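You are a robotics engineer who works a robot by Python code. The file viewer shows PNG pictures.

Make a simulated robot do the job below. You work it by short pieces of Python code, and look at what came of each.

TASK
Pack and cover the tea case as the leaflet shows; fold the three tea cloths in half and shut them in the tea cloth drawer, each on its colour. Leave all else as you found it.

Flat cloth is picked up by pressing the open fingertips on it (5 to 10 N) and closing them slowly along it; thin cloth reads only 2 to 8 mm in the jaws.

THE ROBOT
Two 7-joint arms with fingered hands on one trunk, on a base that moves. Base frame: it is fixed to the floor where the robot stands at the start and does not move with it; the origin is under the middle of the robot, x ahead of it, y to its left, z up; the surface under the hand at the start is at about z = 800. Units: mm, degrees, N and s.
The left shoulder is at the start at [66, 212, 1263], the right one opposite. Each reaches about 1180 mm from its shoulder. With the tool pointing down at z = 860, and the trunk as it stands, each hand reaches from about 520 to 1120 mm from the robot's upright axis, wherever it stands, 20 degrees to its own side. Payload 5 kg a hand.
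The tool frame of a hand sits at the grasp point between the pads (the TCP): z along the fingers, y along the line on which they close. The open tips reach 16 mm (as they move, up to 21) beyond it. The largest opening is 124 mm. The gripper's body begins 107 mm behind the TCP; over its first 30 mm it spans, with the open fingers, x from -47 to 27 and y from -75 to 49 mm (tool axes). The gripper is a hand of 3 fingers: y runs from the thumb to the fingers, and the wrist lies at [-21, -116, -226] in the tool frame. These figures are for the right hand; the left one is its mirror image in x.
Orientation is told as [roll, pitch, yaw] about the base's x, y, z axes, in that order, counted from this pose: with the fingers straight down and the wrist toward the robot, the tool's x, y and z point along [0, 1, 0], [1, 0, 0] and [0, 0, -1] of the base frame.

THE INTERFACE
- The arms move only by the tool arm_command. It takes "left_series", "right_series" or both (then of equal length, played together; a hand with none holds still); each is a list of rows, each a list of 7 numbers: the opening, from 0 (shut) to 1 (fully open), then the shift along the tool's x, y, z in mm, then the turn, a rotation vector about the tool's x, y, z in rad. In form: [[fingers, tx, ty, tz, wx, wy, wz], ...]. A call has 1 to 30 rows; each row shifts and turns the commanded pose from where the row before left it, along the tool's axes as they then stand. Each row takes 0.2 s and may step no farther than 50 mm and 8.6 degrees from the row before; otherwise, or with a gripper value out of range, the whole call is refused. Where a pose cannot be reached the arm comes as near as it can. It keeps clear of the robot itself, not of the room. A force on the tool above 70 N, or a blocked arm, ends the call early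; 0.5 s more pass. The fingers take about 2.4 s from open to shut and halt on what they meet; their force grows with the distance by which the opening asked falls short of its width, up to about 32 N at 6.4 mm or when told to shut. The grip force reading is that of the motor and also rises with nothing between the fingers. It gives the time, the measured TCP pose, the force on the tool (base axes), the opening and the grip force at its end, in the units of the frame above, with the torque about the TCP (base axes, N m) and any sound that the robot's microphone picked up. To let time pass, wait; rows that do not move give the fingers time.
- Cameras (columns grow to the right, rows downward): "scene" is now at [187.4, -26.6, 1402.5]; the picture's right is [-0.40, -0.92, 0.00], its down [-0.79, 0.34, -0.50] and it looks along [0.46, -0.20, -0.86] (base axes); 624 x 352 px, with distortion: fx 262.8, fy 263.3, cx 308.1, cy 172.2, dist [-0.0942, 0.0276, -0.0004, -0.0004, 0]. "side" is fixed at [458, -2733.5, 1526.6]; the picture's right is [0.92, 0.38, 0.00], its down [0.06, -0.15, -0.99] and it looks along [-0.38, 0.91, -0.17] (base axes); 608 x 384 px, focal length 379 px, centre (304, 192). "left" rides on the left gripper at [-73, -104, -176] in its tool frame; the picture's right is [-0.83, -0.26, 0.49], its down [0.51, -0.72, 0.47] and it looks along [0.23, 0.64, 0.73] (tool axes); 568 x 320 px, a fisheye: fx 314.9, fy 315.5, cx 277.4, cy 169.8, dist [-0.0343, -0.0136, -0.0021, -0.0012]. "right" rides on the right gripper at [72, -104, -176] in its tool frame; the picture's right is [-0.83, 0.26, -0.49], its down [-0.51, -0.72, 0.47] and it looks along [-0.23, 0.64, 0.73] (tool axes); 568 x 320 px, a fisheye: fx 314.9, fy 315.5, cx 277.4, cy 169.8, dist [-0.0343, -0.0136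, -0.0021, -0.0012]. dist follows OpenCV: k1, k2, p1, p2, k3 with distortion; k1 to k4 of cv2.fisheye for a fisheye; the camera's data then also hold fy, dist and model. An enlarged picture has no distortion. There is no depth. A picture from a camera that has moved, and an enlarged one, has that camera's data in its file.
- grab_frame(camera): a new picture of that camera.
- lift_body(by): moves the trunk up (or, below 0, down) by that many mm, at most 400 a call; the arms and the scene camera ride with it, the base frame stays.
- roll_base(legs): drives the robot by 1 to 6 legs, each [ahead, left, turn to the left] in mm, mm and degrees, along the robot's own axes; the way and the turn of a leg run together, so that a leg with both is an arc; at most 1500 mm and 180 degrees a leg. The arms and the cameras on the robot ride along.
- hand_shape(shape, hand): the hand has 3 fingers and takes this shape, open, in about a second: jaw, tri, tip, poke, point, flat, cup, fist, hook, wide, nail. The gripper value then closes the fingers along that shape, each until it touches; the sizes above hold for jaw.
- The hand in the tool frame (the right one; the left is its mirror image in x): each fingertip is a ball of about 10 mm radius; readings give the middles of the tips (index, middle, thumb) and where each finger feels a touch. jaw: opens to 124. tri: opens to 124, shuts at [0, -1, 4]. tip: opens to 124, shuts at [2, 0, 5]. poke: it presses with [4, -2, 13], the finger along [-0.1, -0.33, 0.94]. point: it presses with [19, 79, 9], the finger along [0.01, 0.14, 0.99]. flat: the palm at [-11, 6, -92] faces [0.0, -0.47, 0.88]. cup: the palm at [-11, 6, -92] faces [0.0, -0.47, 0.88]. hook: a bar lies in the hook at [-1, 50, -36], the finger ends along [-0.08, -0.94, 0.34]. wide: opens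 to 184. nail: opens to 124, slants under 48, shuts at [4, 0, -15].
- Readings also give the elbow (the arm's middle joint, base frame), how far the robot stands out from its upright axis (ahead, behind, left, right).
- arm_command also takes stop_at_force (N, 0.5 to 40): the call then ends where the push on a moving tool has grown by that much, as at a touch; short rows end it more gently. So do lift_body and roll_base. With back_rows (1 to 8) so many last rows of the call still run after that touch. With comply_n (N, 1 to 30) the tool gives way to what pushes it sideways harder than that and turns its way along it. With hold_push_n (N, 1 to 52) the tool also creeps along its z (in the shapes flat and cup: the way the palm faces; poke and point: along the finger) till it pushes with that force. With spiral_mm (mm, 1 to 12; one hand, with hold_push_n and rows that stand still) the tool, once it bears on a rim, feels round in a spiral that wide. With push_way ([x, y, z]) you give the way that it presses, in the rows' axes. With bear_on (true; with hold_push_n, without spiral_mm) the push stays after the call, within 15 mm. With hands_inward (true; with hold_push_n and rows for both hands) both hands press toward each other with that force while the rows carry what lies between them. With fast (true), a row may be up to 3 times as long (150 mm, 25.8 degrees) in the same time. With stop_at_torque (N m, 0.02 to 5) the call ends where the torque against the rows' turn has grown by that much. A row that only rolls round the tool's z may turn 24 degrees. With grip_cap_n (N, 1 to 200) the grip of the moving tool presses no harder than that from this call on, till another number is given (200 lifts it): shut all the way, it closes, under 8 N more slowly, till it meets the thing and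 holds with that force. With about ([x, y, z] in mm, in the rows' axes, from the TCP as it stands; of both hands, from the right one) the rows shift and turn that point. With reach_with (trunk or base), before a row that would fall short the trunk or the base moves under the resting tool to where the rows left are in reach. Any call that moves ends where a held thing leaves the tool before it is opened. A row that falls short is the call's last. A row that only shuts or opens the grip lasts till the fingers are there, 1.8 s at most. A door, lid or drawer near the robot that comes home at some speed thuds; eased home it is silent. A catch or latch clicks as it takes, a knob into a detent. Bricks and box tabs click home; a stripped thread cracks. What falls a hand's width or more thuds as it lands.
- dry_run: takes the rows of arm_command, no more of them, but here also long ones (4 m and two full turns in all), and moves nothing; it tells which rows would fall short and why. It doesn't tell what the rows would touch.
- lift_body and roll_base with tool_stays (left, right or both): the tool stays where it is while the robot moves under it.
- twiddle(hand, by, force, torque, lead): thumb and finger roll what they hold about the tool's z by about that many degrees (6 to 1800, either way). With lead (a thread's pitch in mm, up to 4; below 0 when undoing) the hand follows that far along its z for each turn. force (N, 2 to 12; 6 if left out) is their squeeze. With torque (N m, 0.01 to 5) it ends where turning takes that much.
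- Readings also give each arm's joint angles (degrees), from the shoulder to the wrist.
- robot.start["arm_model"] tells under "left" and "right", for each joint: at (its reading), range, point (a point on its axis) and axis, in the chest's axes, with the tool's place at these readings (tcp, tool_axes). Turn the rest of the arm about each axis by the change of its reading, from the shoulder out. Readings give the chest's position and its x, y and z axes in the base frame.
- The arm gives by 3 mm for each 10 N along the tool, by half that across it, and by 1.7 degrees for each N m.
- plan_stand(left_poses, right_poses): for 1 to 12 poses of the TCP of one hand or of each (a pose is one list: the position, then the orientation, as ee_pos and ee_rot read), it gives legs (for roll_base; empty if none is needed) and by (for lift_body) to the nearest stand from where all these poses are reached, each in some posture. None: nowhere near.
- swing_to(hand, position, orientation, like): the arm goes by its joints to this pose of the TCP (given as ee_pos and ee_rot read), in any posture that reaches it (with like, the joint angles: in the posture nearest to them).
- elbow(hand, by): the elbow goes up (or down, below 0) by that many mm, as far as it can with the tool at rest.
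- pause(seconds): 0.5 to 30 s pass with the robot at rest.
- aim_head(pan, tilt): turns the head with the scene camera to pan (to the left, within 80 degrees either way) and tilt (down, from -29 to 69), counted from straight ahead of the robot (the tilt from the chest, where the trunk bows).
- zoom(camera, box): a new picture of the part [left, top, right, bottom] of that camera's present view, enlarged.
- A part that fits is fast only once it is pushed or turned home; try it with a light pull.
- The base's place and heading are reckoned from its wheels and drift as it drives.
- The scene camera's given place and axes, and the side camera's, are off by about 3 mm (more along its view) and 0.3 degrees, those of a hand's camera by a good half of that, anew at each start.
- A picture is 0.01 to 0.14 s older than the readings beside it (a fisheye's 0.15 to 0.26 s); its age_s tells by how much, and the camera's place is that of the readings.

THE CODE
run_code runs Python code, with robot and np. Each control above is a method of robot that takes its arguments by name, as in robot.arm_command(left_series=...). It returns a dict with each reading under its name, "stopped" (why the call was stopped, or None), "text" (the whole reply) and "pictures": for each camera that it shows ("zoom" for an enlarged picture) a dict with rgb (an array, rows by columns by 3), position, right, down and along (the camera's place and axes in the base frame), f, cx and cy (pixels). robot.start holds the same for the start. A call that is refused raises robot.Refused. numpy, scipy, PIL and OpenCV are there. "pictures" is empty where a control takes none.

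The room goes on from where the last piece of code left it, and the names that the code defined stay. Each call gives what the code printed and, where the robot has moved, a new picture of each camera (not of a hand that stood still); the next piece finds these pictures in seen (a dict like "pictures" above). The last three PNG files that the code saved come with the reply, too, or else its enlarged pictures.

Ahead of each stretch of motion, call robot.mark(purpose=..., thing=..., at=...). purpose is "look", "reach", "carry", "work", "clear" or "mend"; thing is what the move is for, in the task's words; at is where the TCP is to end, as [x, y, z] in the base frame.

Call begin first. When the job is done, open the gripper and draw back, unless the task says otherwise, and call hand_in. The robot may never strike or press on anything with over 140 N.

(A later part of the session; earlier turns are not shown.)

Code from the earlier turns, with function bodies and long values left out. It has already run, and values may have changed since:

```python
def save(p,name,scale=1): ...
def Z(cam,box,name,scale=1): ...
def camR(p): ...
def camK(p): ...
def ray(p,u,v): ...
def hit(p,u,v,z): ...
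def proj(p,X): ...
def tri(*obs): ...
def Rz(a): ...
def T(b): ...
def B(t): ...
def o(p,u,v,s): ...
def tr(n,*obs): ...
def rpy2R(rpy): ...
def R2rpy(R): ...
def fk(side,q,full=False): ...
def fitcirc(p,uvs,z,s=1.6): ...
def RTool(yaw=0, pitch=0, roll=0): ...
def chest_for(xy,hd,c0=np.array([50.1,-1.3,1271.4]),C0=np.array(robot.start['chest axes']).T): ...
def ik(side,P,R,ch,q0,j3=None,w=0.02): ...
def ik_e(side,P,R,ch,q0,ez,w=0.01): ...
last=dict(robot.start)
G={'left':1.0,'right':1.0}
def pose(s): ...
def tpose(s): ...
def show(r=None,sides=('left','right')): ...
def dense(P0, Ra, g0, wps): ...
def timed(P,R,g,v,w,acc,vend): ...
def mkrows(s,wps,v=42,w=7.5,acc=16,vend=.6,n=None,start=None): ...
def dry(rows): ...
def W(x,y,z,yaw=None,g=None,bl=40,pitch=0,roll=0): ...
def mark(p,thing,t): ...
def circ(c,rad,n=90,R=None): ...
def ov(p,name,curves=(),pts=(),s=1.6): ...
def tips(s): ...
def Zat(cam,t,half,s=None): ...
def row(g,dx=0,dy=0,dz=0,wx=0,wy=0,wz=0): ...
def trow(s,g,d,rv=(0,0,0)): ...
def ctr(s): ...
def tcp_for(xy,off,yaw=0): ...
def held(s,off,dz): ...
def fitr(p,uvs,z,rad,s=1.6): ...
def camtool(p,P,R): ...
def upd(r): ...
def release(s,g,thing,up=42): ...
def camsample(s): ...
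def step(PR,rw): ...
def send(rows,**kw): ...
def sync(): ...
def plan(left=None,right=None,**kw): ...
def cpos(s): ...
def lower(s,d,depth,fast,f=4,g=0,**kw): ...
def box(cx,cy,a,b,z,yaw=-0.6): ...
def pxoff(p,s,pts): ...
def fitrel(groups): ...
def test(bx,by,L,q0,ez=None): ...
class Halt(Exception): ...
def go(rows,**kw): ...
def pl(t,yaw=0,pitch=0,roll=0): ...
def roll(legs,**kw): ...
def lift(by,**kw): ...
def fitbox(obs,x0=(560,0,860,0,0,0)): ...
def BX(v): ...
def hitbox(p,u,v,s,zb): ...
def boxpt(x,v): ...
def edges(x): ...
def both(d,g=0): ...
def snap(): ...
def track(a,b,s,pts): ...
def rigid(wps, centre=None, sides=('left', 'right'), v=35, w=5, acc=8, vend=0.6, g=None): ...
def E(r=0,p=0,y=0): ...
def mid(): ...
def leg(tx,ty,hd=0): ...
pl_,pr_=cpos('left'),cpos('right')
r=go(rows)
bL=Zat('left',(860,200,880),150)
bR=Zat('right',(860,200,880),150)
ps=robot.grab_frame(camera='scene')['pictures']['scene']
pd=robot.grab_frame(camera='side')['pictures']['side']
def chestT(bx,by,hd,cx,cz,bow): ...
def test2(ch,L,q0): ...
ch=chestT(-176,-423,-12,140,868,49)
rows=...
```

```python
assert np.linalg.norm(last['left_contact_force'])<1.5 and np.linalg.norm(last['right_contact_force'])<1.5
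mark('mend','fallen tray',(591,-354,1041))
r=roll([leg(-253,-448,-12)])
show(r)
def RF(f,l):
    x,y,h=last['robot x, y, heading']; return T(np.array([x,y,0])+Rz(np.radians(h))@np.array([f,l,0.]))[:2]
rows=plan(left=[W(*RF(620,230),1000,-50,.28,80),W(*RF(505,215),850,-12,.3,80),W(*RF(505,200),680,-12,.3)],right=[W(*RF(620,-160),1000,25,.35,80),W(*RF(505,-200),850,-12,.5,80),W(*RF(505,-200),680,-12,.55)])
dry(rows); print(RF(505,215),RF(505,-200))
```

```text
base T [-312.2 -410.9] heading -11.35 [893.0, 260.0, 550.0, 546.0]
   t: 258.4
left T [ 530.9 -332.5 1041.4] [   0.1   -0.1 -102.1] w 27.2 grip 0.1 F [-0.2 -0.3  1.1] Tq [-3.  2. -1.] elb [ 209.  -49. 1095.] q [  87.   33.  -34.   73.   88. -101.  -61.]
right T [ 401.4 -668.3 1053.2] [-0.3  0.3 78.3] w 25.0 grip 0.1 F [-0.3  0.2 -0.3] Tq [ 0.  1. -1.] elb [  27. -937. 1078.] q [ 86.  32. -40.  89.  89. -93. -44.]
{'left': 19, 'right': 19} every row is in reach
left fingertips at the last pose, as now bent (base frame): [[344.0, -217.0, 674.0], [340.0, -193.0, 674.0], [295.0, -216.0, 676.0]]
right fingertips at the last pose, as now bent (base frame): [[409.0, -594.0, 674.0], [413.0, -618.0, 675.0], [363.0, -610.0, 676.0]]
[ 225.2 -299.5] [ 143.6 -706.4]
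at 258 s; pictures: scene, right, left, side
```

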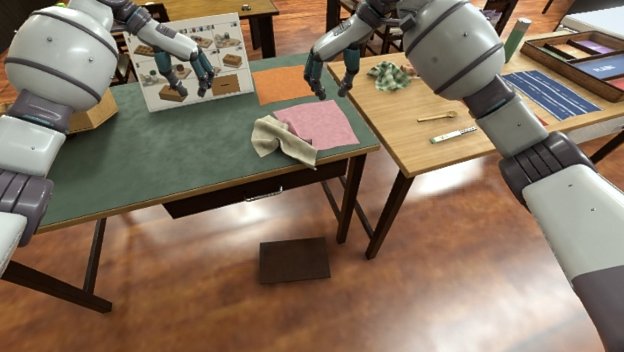

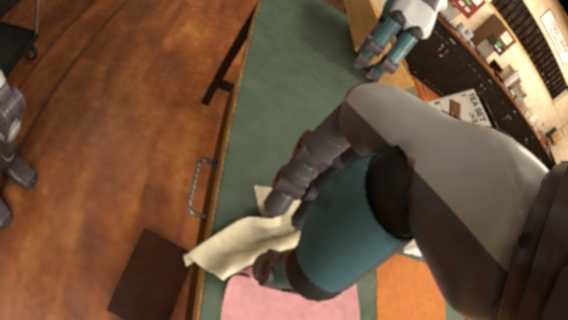

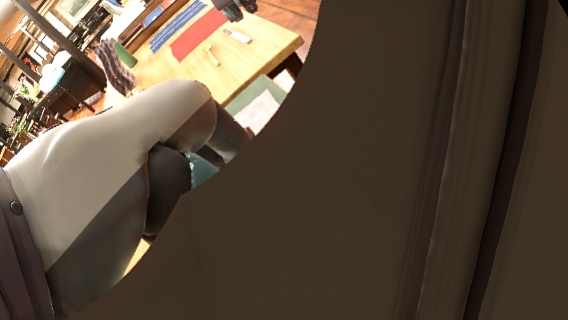

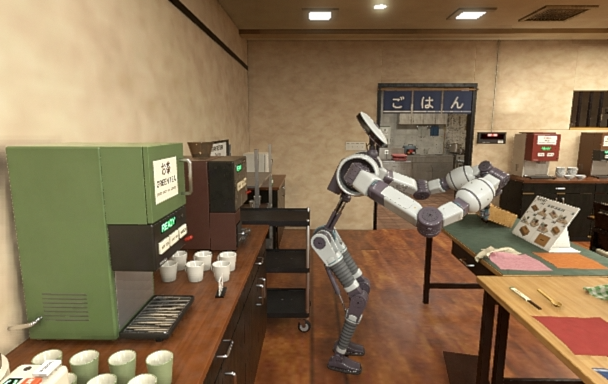

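```python
z1=Z('scene',[225,205,365,300],'t1.png',1.8)
z2=Z('scene',[220,60,420,215],'t2.png',1.8)
print(z1['rgb'].shape,z2['rgb'].shape)
```

```text
(350, 624, 3) (350, 624, 3)
at 258 s; pictures: t1.png, t2.png
```

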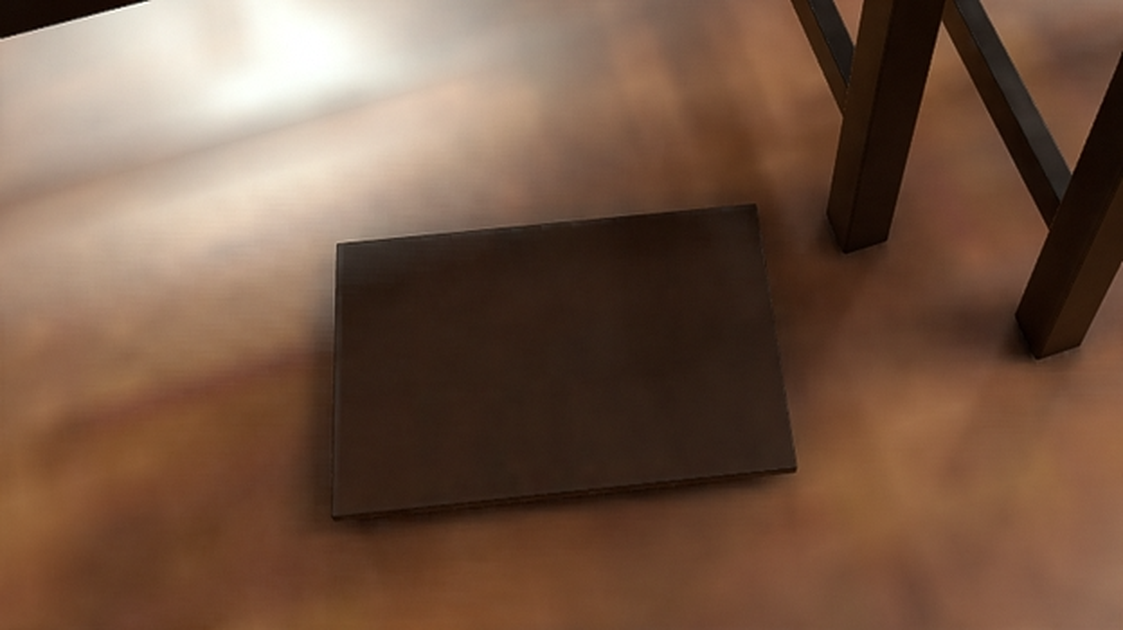

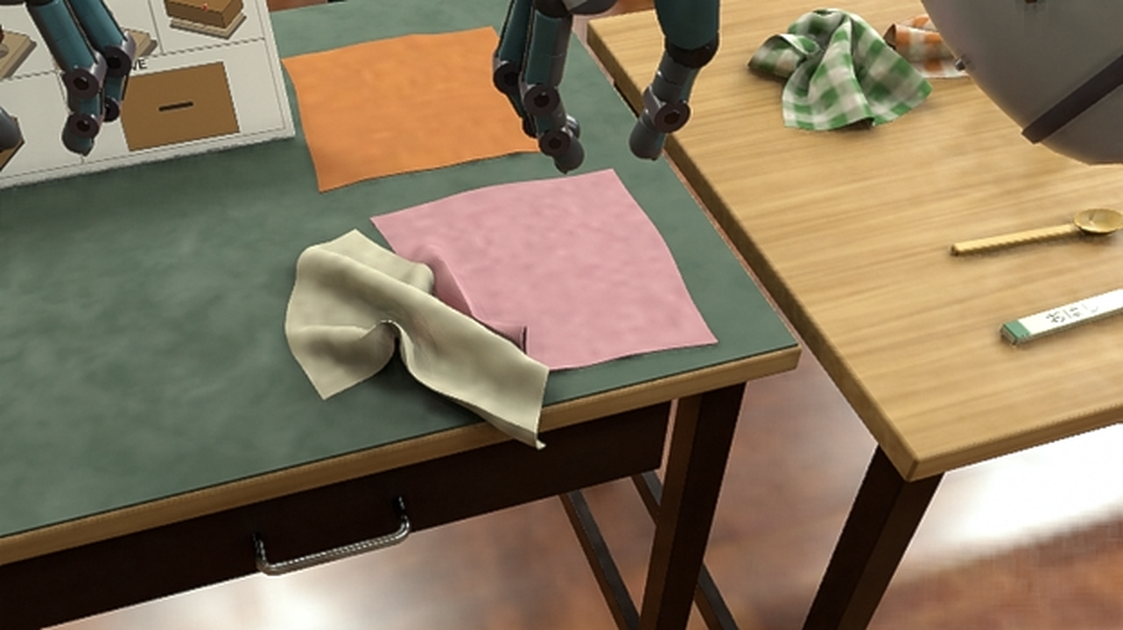

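```python
def H(p,u,v,z,s=1.8): return T(hit(*o(p,u,v,s),z))
C4=[H(z1,*uv,38) for uv in [(336,243),(756,204),(797,467),(332,515)]]
for c in C4: print(c)
C4=np.array(C4); print([round(np.linalg.norm(C4[i]-C4[(i+1)%4]),1) for i in range(4)])
tc=C4.mean(0); vv=(C4[0]-C4[1]+C4[3]-C4[2]); print('centre',tc,'yaw',np.degrees(np.arctan2(-vv[0],vv[1])))
print('table corner',H(z2,799,345,800),H(z2,0,537,800),'neigh',H(z2,914,462,800))
print('handle',H(z2,266,571,713),H(z2,406,536,713))
print('cream',[H(z2,*uv,803).round(0) for uv in [(356,230),(324,399),(548,366),(537,440)]])
print('pink',[H(z2,*uv,803).round(0) for uv in [(371,218),(611,169),(717,343),(550,369)]])
print('orange',[H(z2,*uv,803).round(0) for uv in [(283,59),(493,28),(320,191)]])
for bx,by in [(-312,-411),(-245,-440)]:
  ch=chestT(bx,by,-11.35,150,820,52)
  test2(ch,[('left',(560,-466,120,-12,40)),('left',(535,-463,30,-12,40)),('left',(320,-416,230,-12,0))],[60,30,-30,90,30,-30,0])
  test2(ch,[('right',(275,-632,300,-12,0)),('right',(275,-632,205,-12,0))],[60,30,-30,90,30,-30,0])
```

```text
[ 570.9 -371.9   38. ]
[ 502.9 -735.5   38. ]
[ 278.  -694.2   38. ]
[ 345.9 -331.2   38. ]
[np.float64(369.9), np.float64(228.6), np.float64(369.3), np.float64(228.7)]
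centre [ 424.4 -533.2   38. ] yaw -10.594961275426183
table corner [ 427.4 -867.6  800. ] [ 408.5 -223.1  800. ] neigh [ 285.6 -894.2  800. ]
handle [ 387.6 -396.5  713. ] [ 389.8 -512.2  713. ]
cream [array([ 682., -537.,  803.]), array([ 475., -471.,  803.]), array([ 460., -655.,  803.]), array([ 386., -623.,  803.])]
pink [array([ 696., -554.,  803.]), array([ 707., -799.,  803.]), array([ 446., -800.,  803.]), array([ 457., -656.,  803.])]
orange [array([1009., -516.,  803.]), array([1010., -762.,  803.]), array([ 752., -514.,  803.])]
left (560, -466, 120, -12, 40) [ 95.   7. -35.  44.  29. -83.  17.] 0.0 elbow [ 236. -263.  474.] wrist [ 619. -457.  367.]
left (535, -463, 30, -12, 40) [ 95.   4. -35.  30.  28. -71.  14.] 0.0 elbow [ 230. -294.  472.] wrist [ 594. -454.  277.]
left (320, -416, 230, -12, 0) [ 49.  28. -31. 124.  -1. -77.  41.] 0.0 elbow [-61. -31. 373.] wrist [ 211. -371.  456.]
right (275, -632, 300, -12, 0) [ 47.  16. -23. 131.  -5. -87.  28.] 0.0 elbow [-222. -762.  338.] wrist [ 157. -629.  525.]
right (275, -632, 205, -12, 0) [ 43.  16. -24. 121.  -7. -74.  31.] 0.0 elbow [-256. -760.  341.] wrist [ 157. -629.  430.]
left (560, -466, 120, -12, 40) [ 85.  14. -35.  64.  30. -89.  22.] 0.0 elbow [ 248. -222.  426.] wrist [ 619. -457.  367.]
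left (535, -463, 30, -12, 40) [ 83.  12. -36.  55.  28. -79.  21.] 0.0 elbow [ 231. -239.  412.] wrist [ 594. -454.  277.]
left (320, -416, 230, -12, 0) [ 38.  28. -27. 131.  -5. -75.  38.] 0.0 elbow [-76. -43. 380.] wrist [ 211. -371.  456.]
right (275, -632, 300, -12, 0) [ 38.  12. -24. 138. -12. -86.  26.] 0.0 elbow [-227. -749.  340.] wrist [ 157. -629.  525.]
right (275, -632, 205, -12, 0) [ 34.  14. -24. 127. -13. -73.  29.] 0.0 elbow [-260. -753.  349.] wrist [ 157. -629.  430.]
at 258 s; pictures: none, as the robot has not moved
```

```python
TC=np.array([424.4,-533.2,0]); TY=-10.6
Uv=np.array([np.cos(np.radians(TY)),np.sin(np.radians(TY)),0]); Vv=np.array([-Uv[1],Uv[0],0])
mark('mend','fallen tray',(*RF(520,190),680))
rows=plan(left=[W(*RF(630,230),1000,-55,.28,80),W(*RF(520,205),850,TY,.3,80),W(*RF(520,190),680,TY,.3)],right=[W(*RF(620,-150),1000,30,.35,80),W(*RF(520,-190),850,TY,.5,80),W(*RF(520,-190),680,TY,.55)])
r=go(rows); show(r)
r=lift(-400)
show(r)
```

```text
t: 262.5
   left joints allow a turn about the tool's z of: [250.0, -120.0]
   right joints allow a turn about the tool's z of: [120.0, -270.0]
left T [ 234.3 -329.   679.3] [  0.2  -0.1 -10.4] w 37.4 grip 0.0 F [-0.3 -0.1  0.5] Tq [ 3. -1.  1.] elb [-124.   83.  896.] q [ 25.  42. -35. 124.   5. -71.  52.]
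right T [ 157.9 -696.1  681.2] [ -0.1   0.1 -10.5] w 67.3 grip 0.0 F [-0.3  0.2  0.1] Tq [ 2. -1. -2.] elb [-302. -978.  932.] q [ 31.  49. -44. 125.   6. -69.  59.]
chest T [-167.6 -438.   868.9] bow 47.1 [-55.0, 509.0] [607.0, 301.0, 500.0, 546.0]
   t: 268.1
left T [ 233.7 -327.2  279.9] [  0.    0.2 -10.5] w 37.4 grip 0.1 F [-0.4 -0.6 -0.2] Tq [ 3. -4.  3.] elb [-212.   -5.  441.] q [ 24.  26. -16. 134.  -2. -71.  32.]
right T [ 159.6 -697.9  280.2] [  0.3   0.1 -10.5] w 67.3 grip 0.0 F [-0.8 -0.8 -0.1] Tq [ 1. -1.  0.] elb [-365. -867.  463.] q [ 25.  32. -19. 134.  -0. -70.  37.]
at 268 s; pictures: scene, right, left, side
```

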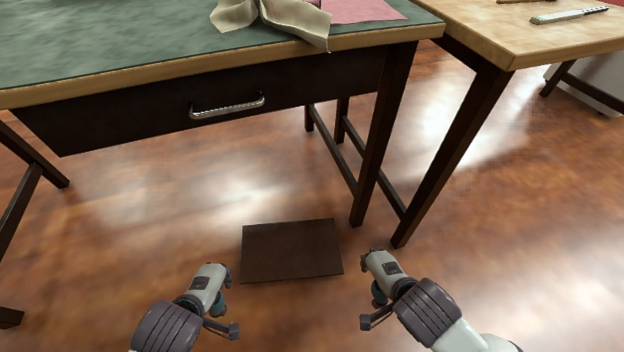

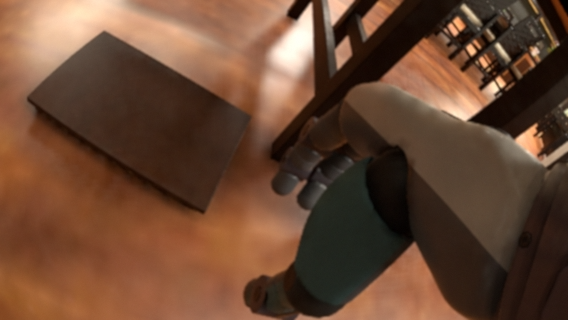

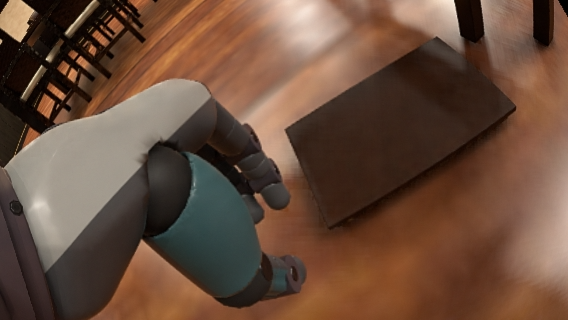

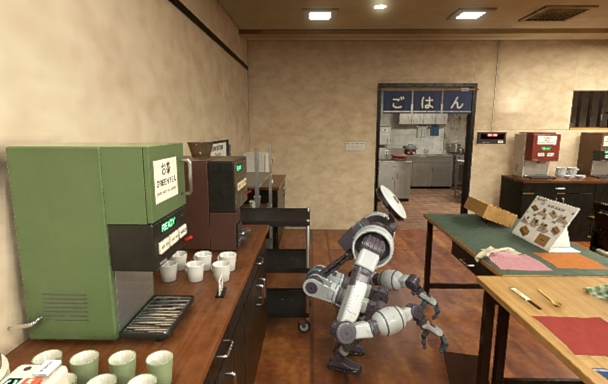

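```python
zl=Z('left',[270,20,530,245],'zl.png',1.6); zr=Z('right',[15,15,270,225],'zr.png',1.6)
print(zl['rgb'].shape, zr['rgb'].shape, last['left_fingertips'], last['right_fingertips'])
```

```text
(568, 568, 3) (568, 568, 3) [[-7.6, 27.6, 4.7], [16.8, 28.6, 5.6], [0.4, -28.8, 2.7]] [[8.6, 43.0, 4.6], [-16.4, 44.2, 4.8], [0.0, -45.3, 3.6]]
at 268 s; pictures: zl.png, zr.png
```

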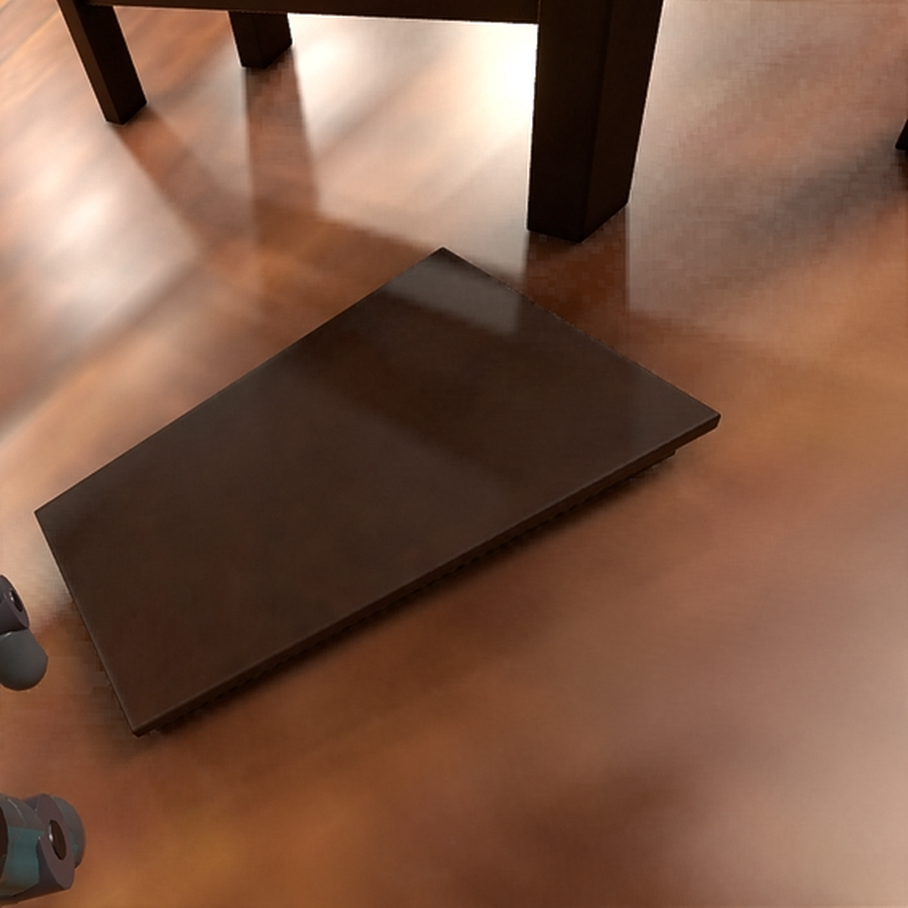

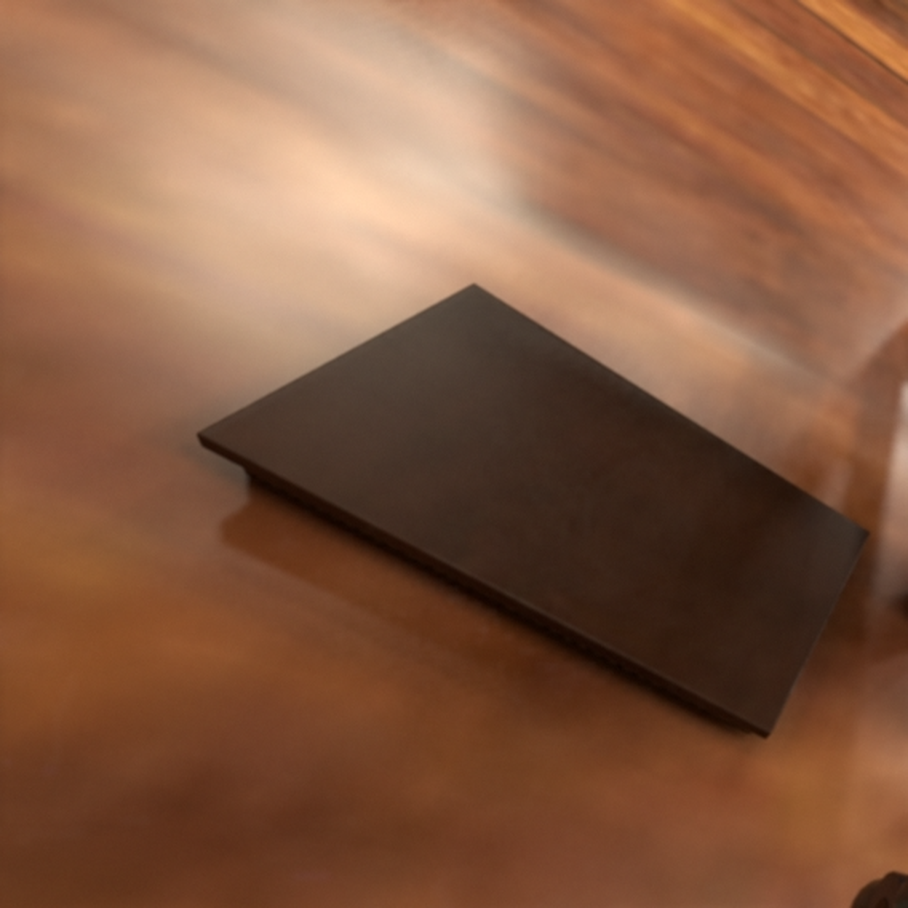

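```python
Lp=[(35,512),(443,247),(720,414),(135,729)]; Rp=[(474,283),(869,533),(769,729),(197,434)]
C4=[]
for n,a,b in zip(['FL','FR','NR','NL'],Lp,Rp):
    C4.append(tr(n,o(zl,*a,1.6),o(zr,*b,1.6))); print('   ',H(zl,*a,38,1.6),H(zr,*b,38,1.6))
C4=np.array(C4); print([round(np.linalg.norm(C4[i]-C4[(i+1)%4]),1) for i in range(4)])
tc=C4.mean(0); vv=(C4[0]-C4[1]+C4[3]-C4[2]); print('centre',tc,'yaw',np.degrees(np.arctan2(-vv[0],vv[1])))
```

```text
FL T [ 573.6 -369.7   33.4] [1.1, 1.1]
    [ 570.2 -370.    38. ] [ 566.5 -372.6   38. ]
FR T [ 503.2 -732.    38.4] [1.3, 1.3]
    [ 505.4 -733.4   38. ] [ 501.8 -731.7   38. ]
NR T [ 279.1 -690.    42.3] [0.9, 0.9]
    [ 279.8 -692.7   38. ] [ 282.2 -691.1   38. ]
NL T [ 344.8 -331.9   36.6] [1.0, 1.0]
    [ 345.1 -332.2   38. ] [ 342.7 -333.    38. ]
[np.float64(369.1), np.float64(228.1), np.float64(364.0), np.float64(231.9)]
centre [ 425.2 -530.9   37.7] yaw -10.702050312444825
at 268 s; pictures: none, as the robot has not moved
```

```python
TC=np.array([425.2,-531.2,0]); TY=-10.7
Uv=np.array([np.cos(np.radians(TY)),np.sin(np.radians(TY)),0]); Vv=np.array([-Uv[1],Uv[0],0]); Zv=np.array([0,0,1.])
def TP(u,v,z): return TC+u*Uv+v*Vv+z*Zv
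mark('mend','fallen tray',TP(106,116,34))
r=roll([[110,-45,0]])
rows=plan(left=[W(*TP(60,130,200),TY,.28,80,pitch=28),W(*TP(115.5-9.3+35,116,34.3+35),TY,.27,pitch=45)])
dry(rows)
dry(plan(left=[W(*TP(60,130,200),TY,.28,80,pitch=28),W(*TP(115.5-9.3+35,116,34.3+35),TY,.27,pitch=45),W(*TP(115.5-9.3,116,34.3),TY,.27,pitch=45)]))
show(r)
```

```text
base T [-220.8 -474.4] heading -11.05 [607.0, 301.0, 500.0, 546.0]
{'left': 11} every row is in reach
left fingertips at the last pose, as now bent (base frame): [[723.0, -206.0, 46.0], [719.0, -183.0, 46.0], [684.0, -205.0, 88.0]]
{'left': 12} every row is in reach
left fingertips at the last pose, as now bent (base frame): [[689.0, -213.0, 11.0], [684.0, -189.0, 11.0], [649.0, -212.0, 53.0]]
   t: 269.5
left T [ 331.7 -390.8  279.1] [  0.    0.  -10.3] w 37.4 grip 0.1 F [0.5 0.  0.3] Tq [-2.  1. -4.] elb [-119.  -70.  442.] q [ 24.  26. -16. 134.  -2. -71.  32.]
right T [ 258.1 -762.9  280.3] [  0.3   0.1 -10.4] w 67.2 grip 0.1 F [-0.2  0.3 -0.6] Tq [ 1.  1. -2.] elb [-269. -929.  465.] q [ 25.  32. -19. 134.  -0. -70.  37.]
at 270 s; pictures: scene, right, left, side
```

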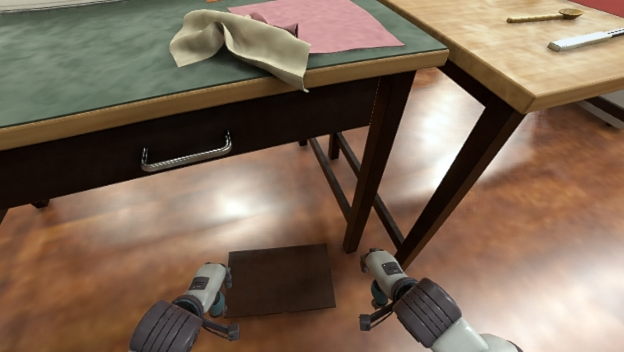

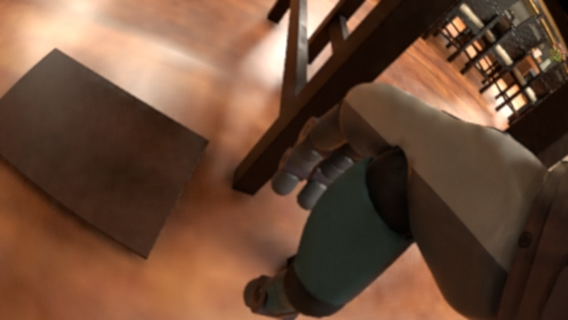

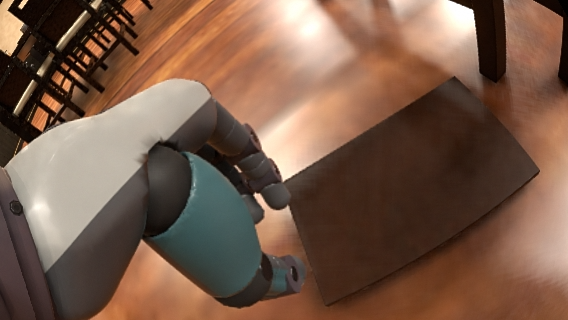

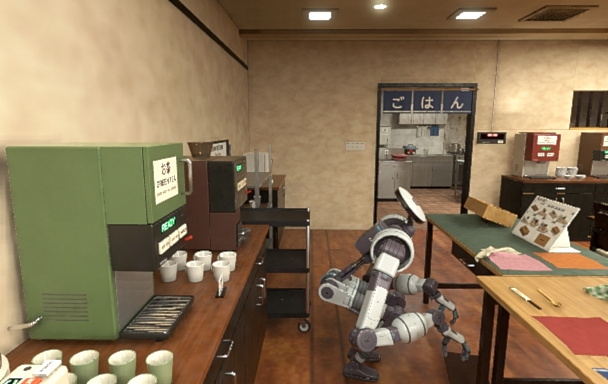

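```python
r=go(rows); show(r,('left',))
zl=robot.grab_frame(camera='left')['pictures']['left']
def rect(z=38,hu=115.5,hv=186,n=40):
    c=[TP(hu,hv,z),TP(hu,-hv,z),TP(-hu,-hv,z),TP(-hu,hv,z)]
    return np.array([B(c[i]+(c[(i+1)%4]-c[i])*t) for i in range(4) for t in np.linspace(0,1,n)])
ov(zl,'ovl.png',[rect()],tips('left'),s=2)
zr=robot.grab_frame(camera='right')['pictures']['right']
ov(zr,'ovr.png',[rect()],tips('left'),s=2)
```

```text
t: 272.2
   left joints allow a turn about the tool's z of: [30.0, -50.0]
left T [ 585.  -443.5   70.8] [  0.1  45.1 -10.6] w 34.0 grip 0.1 F [-0.7  0.3  0.7] Tq [ 4. -3. -1.] elb [ 276. -305.  474.] q [ 80.   8. -23.  43.  21. -81.  10.]
at 272 s; pictures: scene, left, side, ovl.png, ovr.png
```

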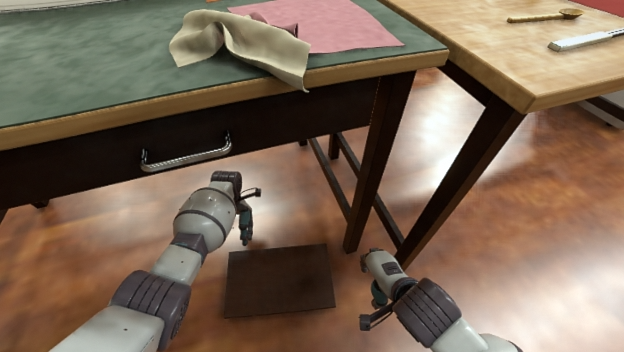

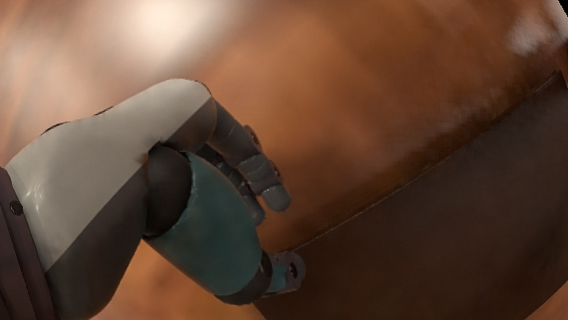

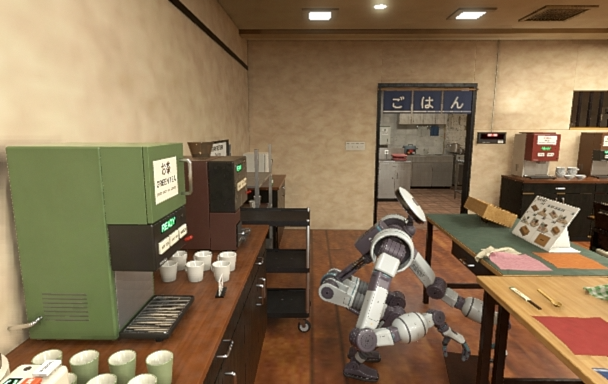

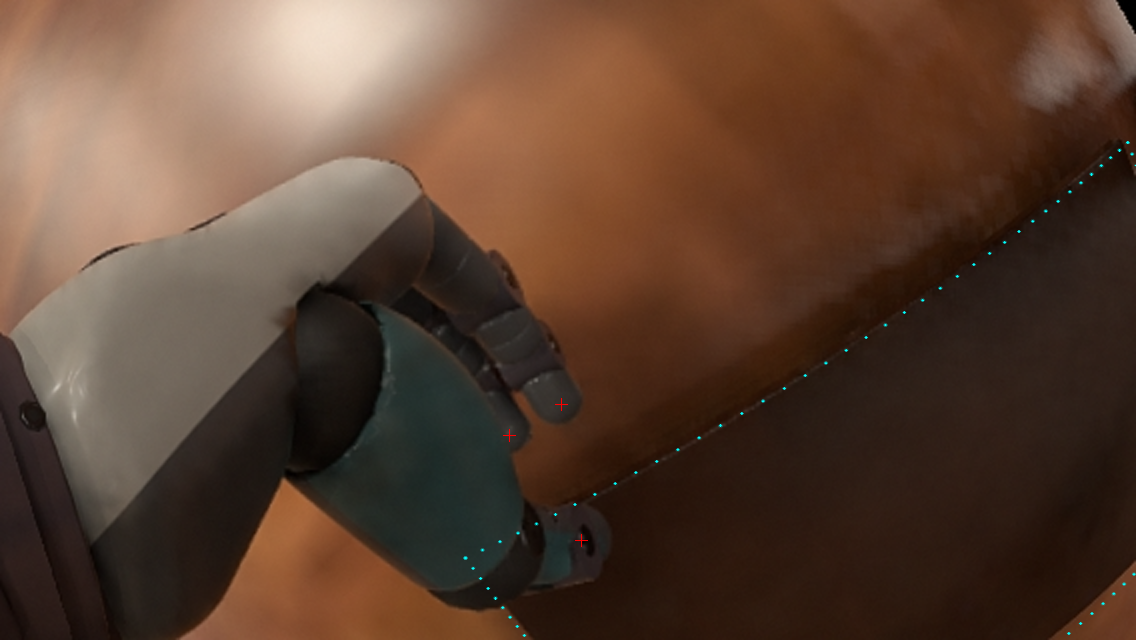

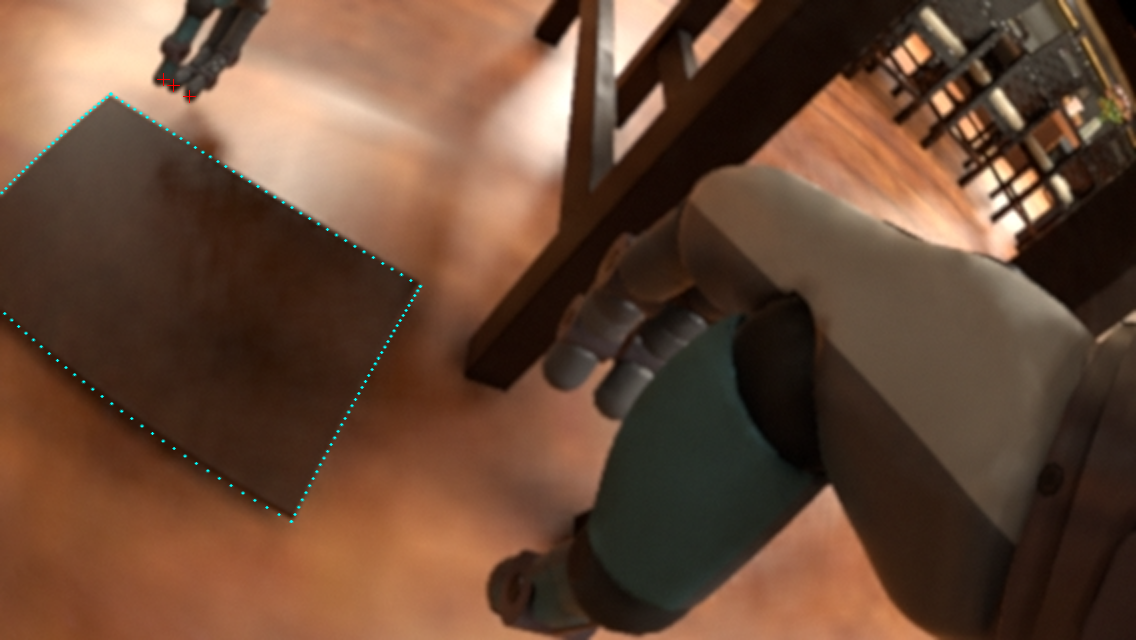

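```python
def UVZ(t): d=np.array(t)-TC; return np.array([d@Uv,d@Vv,d[2]]).round(1)
mark('mend','fallen tray',TP(106,116,34))
print(UVZ(tpose('left')[0]))
r=send({'left':[row(.27,dz=d) for d in (10,10,10,8,5,3,3,2)]},stop_at_force=3)
show(r,('left',)); print(UVZ(tpose('left')[0]),[UVZ(T(t)) for t in tips('left')])
zl=Zat('left',tpose('left')[0],70); save(zl,'zl.png',1.6)
zr=Zat('right',tpose('left')[0],40); save(zr,'zr.png',1.6)
```

```text
[140.7 115.8  70.8]
STOPPED stopped in row 8 (left hand): the force on the tool changed by as much as was asked; the commanded pose now lies on the row's line, as far along as the tool got
   t: 275.3
   left joints allow a turn about the tool's z of: [40.0, -50.0]
   stopped in row 8 (left hand): the force on the tool changed by as much as was asked; the commanded pose now lies on the row's line, as far along as the tool got
left T [ 553.6 -438.2   37.2] [  0.1  44.8 -10.5] w 34.1 grip 0.2 F [ 0.  -0.8  1.7] Tq [-0. -6. -1.] elb [ 251. -296.  454.] q [ 76.   8. -23.  45.  20. -78.  10.]
[108.9 115.3  37.2] [array([124.3, 107. ,  14.9]), array([123.3, 131.5,  15.7]), array([ 87.9, 115. ,  54.8])]
at 275 s; pictures: scene, left, side, zl.png, zr.png
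```

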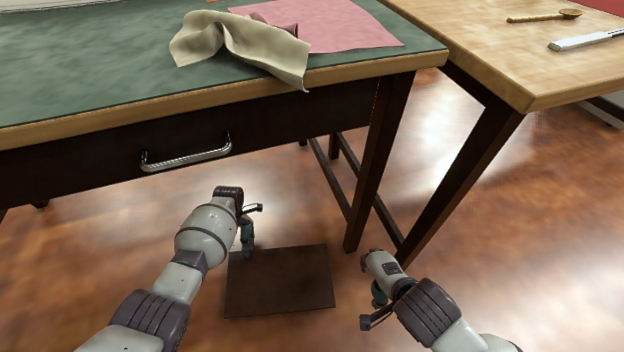

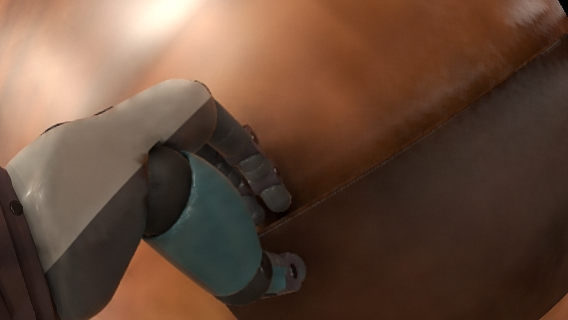

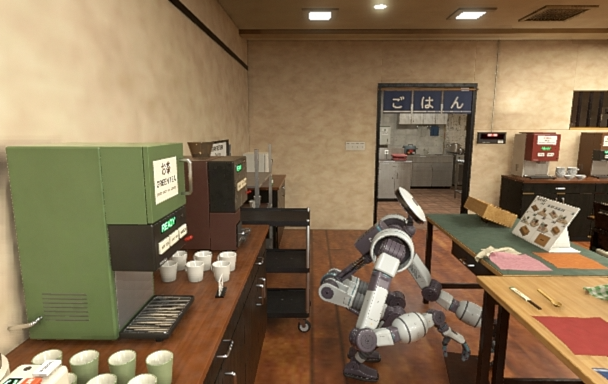

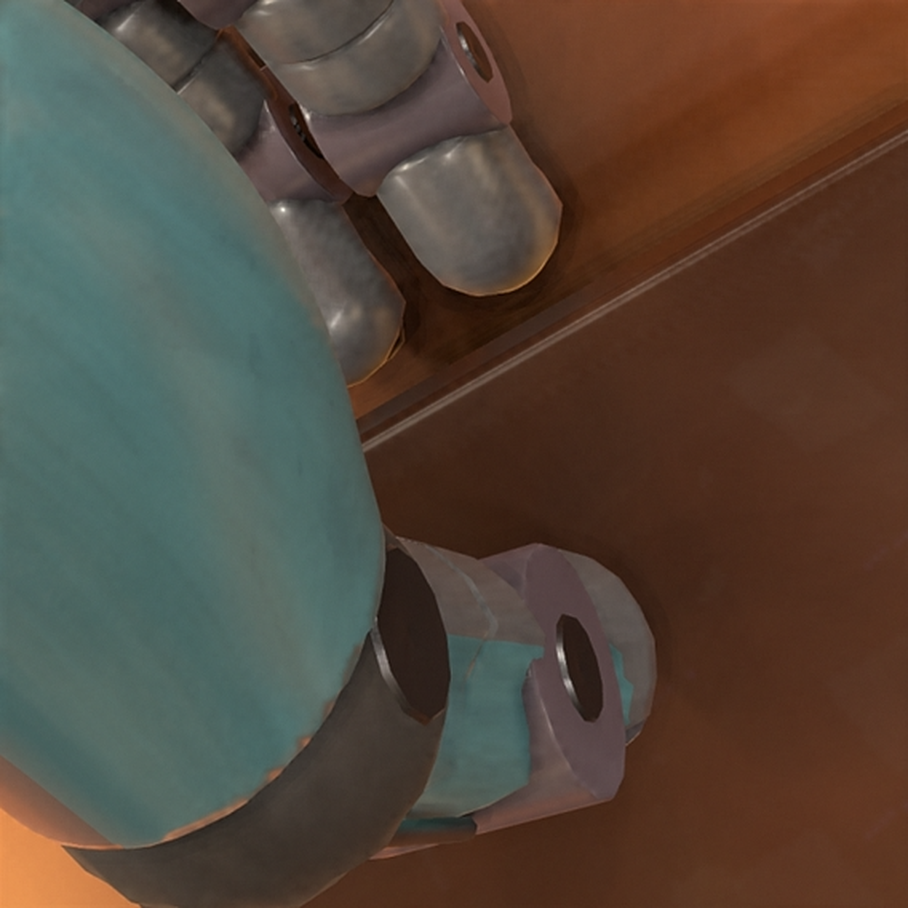

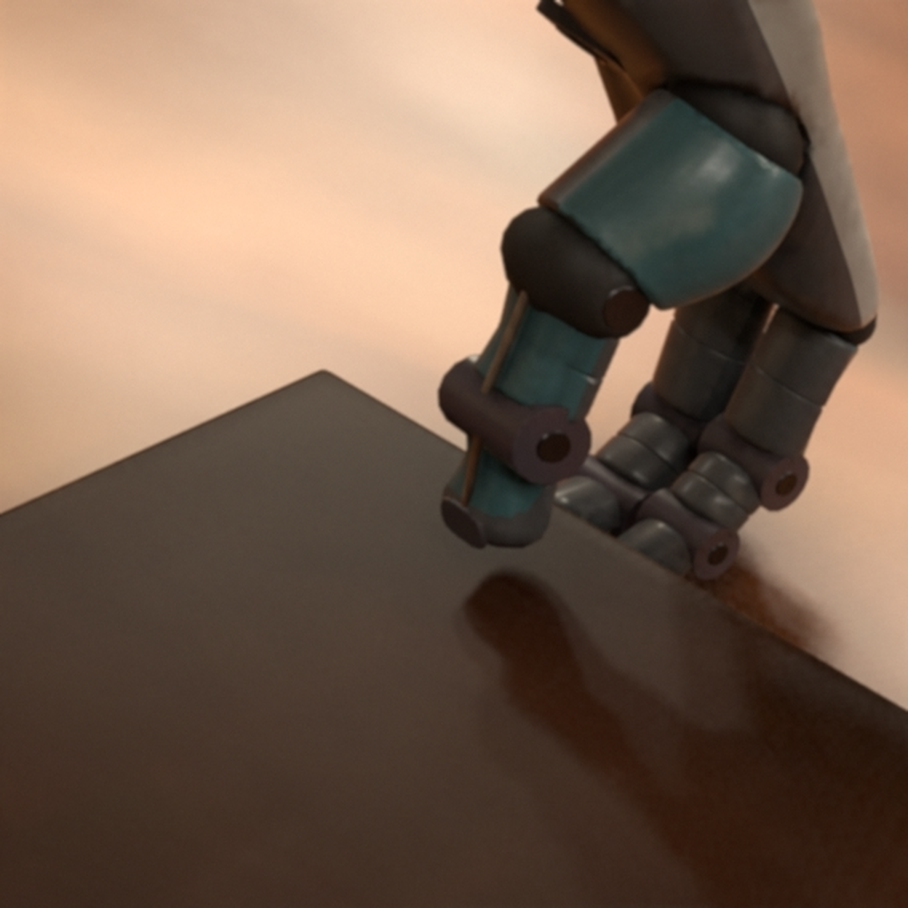

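```python
r=send({'left':[trow('left',.22,-4*Uv-0.5*Zv),trow('left',.19,-1.5*Uv-1.5*Zv),row(0),row(0),row(0)]},grip_cap_n=14)
show(r,('left',)); print(UVZ(tpose('left')[0]),[UVZ(T(t)) for t in tips('left')]); print([l for l in r['text'].split('\n') if 'touch' in l])
zl=Zat('left',tpose('left')[0],70); save(zl,'zl.png',1.6)
zr=Zat('right',tpose('left')[0],40); save(zr,'zr.png',1.6)
```

```text
t: 276.8
   left joints allow a turn about the tool's z of: [40.0, -50.0]
left T [ 549.1 -435.1   33.9] [  0.1  45.2 -10.8] w 21.7 grip 14.3 F [ 2.8 -0.1 -0.8] Tq [ 2. 15. -1.] elb [ 245. -294.  454.] q [ 76.   8. -22.  45.  20. -79.  10.]
[103.9 117.4  33.9] [array([115.1, 109.6,  16.5]), array([114.8, 133.8,  16.2]), array([ 90.5, 117.3,  45.1])]
['left_touch: [[-8.0, 14.3, 0.2], [15.2, 13.9, 0.4], [-0.9, -11.3, 8.3]]']
at 277 s; pictures: scene, left, side, zl.png, zr.png
```

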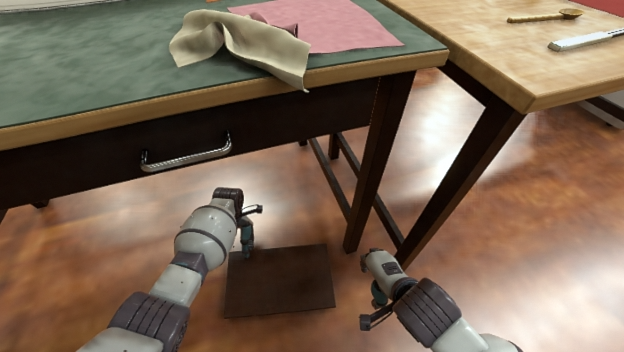

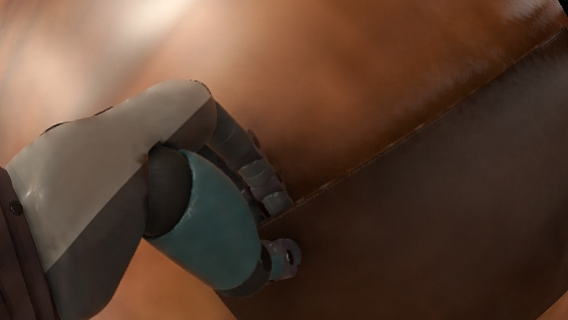

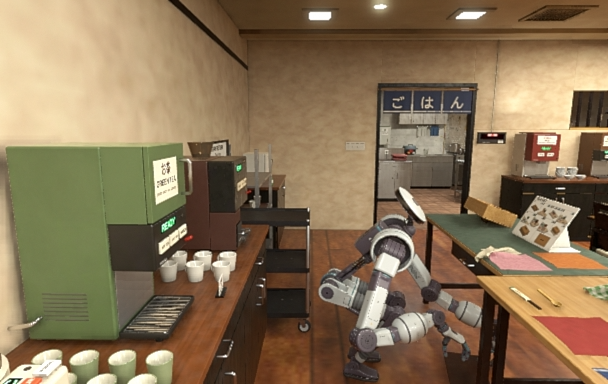

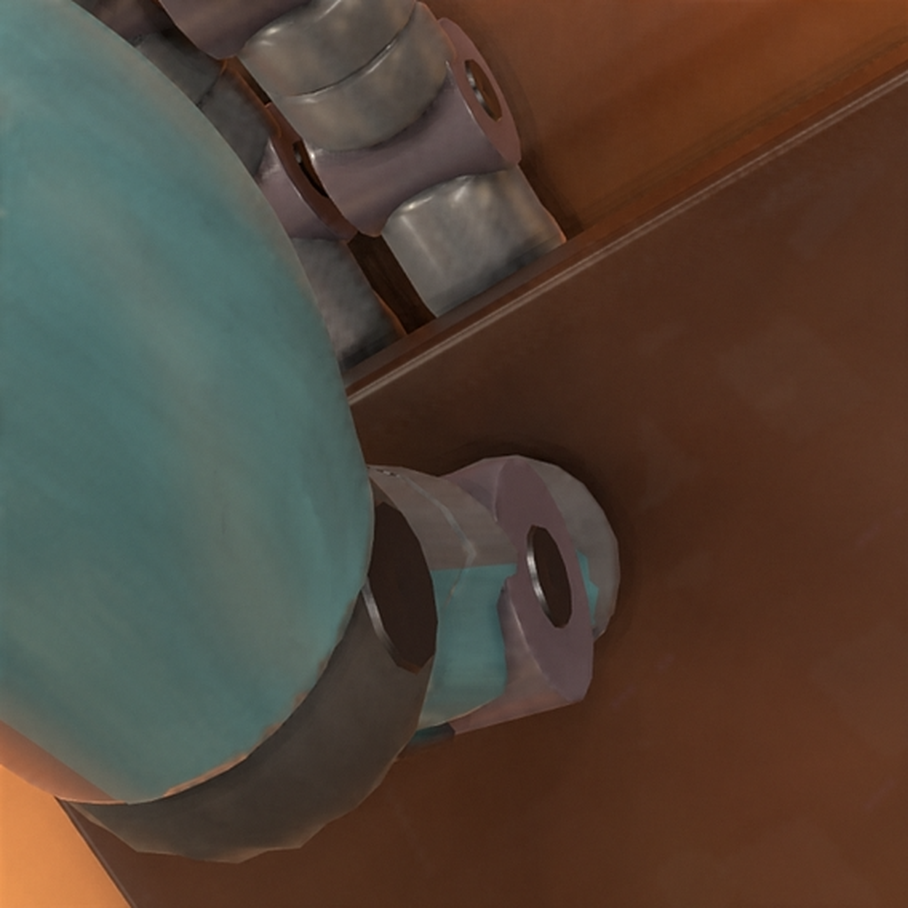

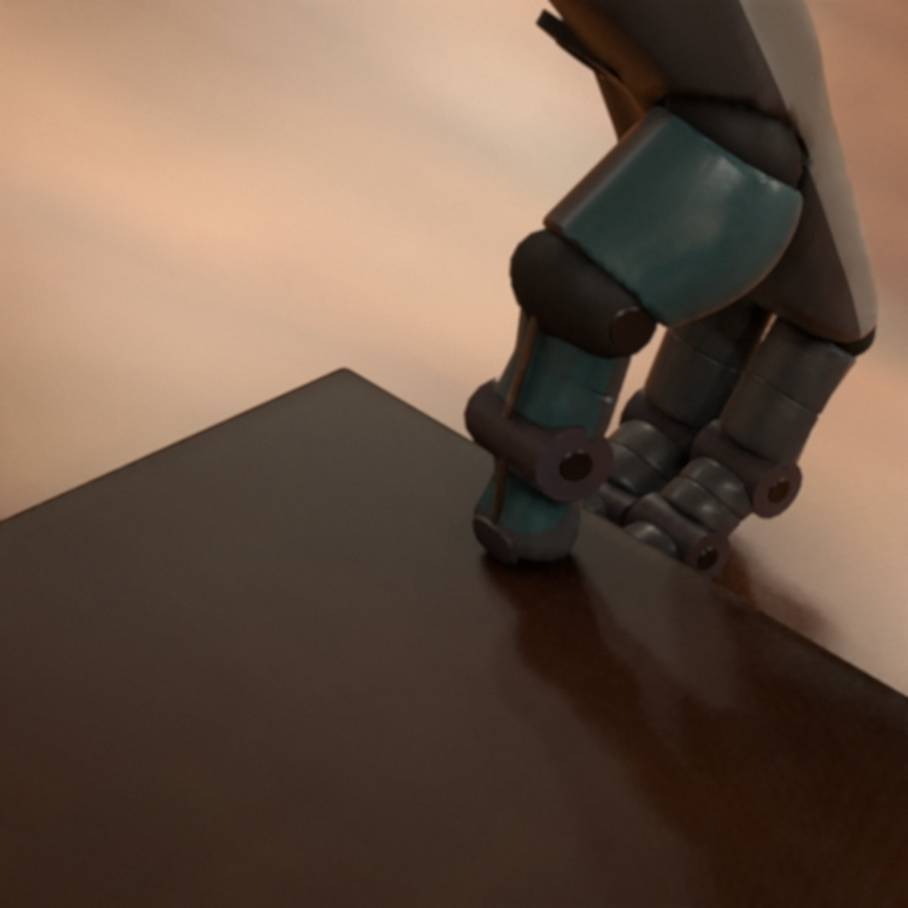

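```python
hp0=np.array([103.9,33.9]); hv=116.5
def rot2(p,c,a):
    a=np.radians(a); d=np.array(p,float)-c; return c+np.array([d[0]*np.cos(a)-d[1]*np.sin(a),d[0]*np.sin(a)+d[1]*np.cos(a)])
def piv(p,th):
    q=rot2(p,np.array([-105.,0]),min(th,68))
    return q if th<=68 else rot2(q,np.array([-133.04,0]),th-68)
def hookW(th,bias=1.0):
    q=piv(hp0-[bias,0],th); return W(*TP(q[0],hv,q[1]),TY,0,3,pitch=45-th)
dry(plan(left=[hookW(t) for t in range(5,91,5)],v=25,w=4))
mark('mend','fallen tray',TP(piv(hp0,90)[0],hv,piv(hp0,90)[1]))
G['left']=0
r=go(plan(left=[hookW(t) for t in range(4,25,4)],v=18,w=4,acc=5))
show(r,('left',)); print(UVZ(tpose('left')[0]),[UVZ(T(t)) for t in tips('left')]); print([l for l in r['text'].split('\n') if 'touch' in l])
zr=Zat('right',tpose('left')[0],60); save(zr,'zr.png',1.6)
```

```text
{'left': 25} every row is in reach
left fingertips at the last pose, as now bent (base frame): [[446.0, -256.0, 230.0], [443.0, -232.0, 229.0], [418.0, -254.0, 205.0]]
   t: 279.3
   left joints allow a turn about the tool's z of: [140.0, -160.0]
left T [ 515.9 -427.8  114.5] [ -0.1  21.7 -10.7] w 20.0 grip 14.1 F [ 1.4  1.3 -4.9] Tq [ 2. 17.  3.] elb [ 104. -191.  400.] q [ 56.  17. -20.  88.  14. -75.  20.]
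[ 69.9 118.5 114.5] [array([ 86.8, 110.3, 102.4]), array([ 86.1, 134.6, 102.7]), array([ 54.8, 118. , 117.8])]
['left_touch: [[-9.1, 14.3, 0.9], [14.4, 14.8, 1.4], [-0.9, -9.9, 8.3]]']
at 279 s; pictures: scene, left, side, zr.png
```

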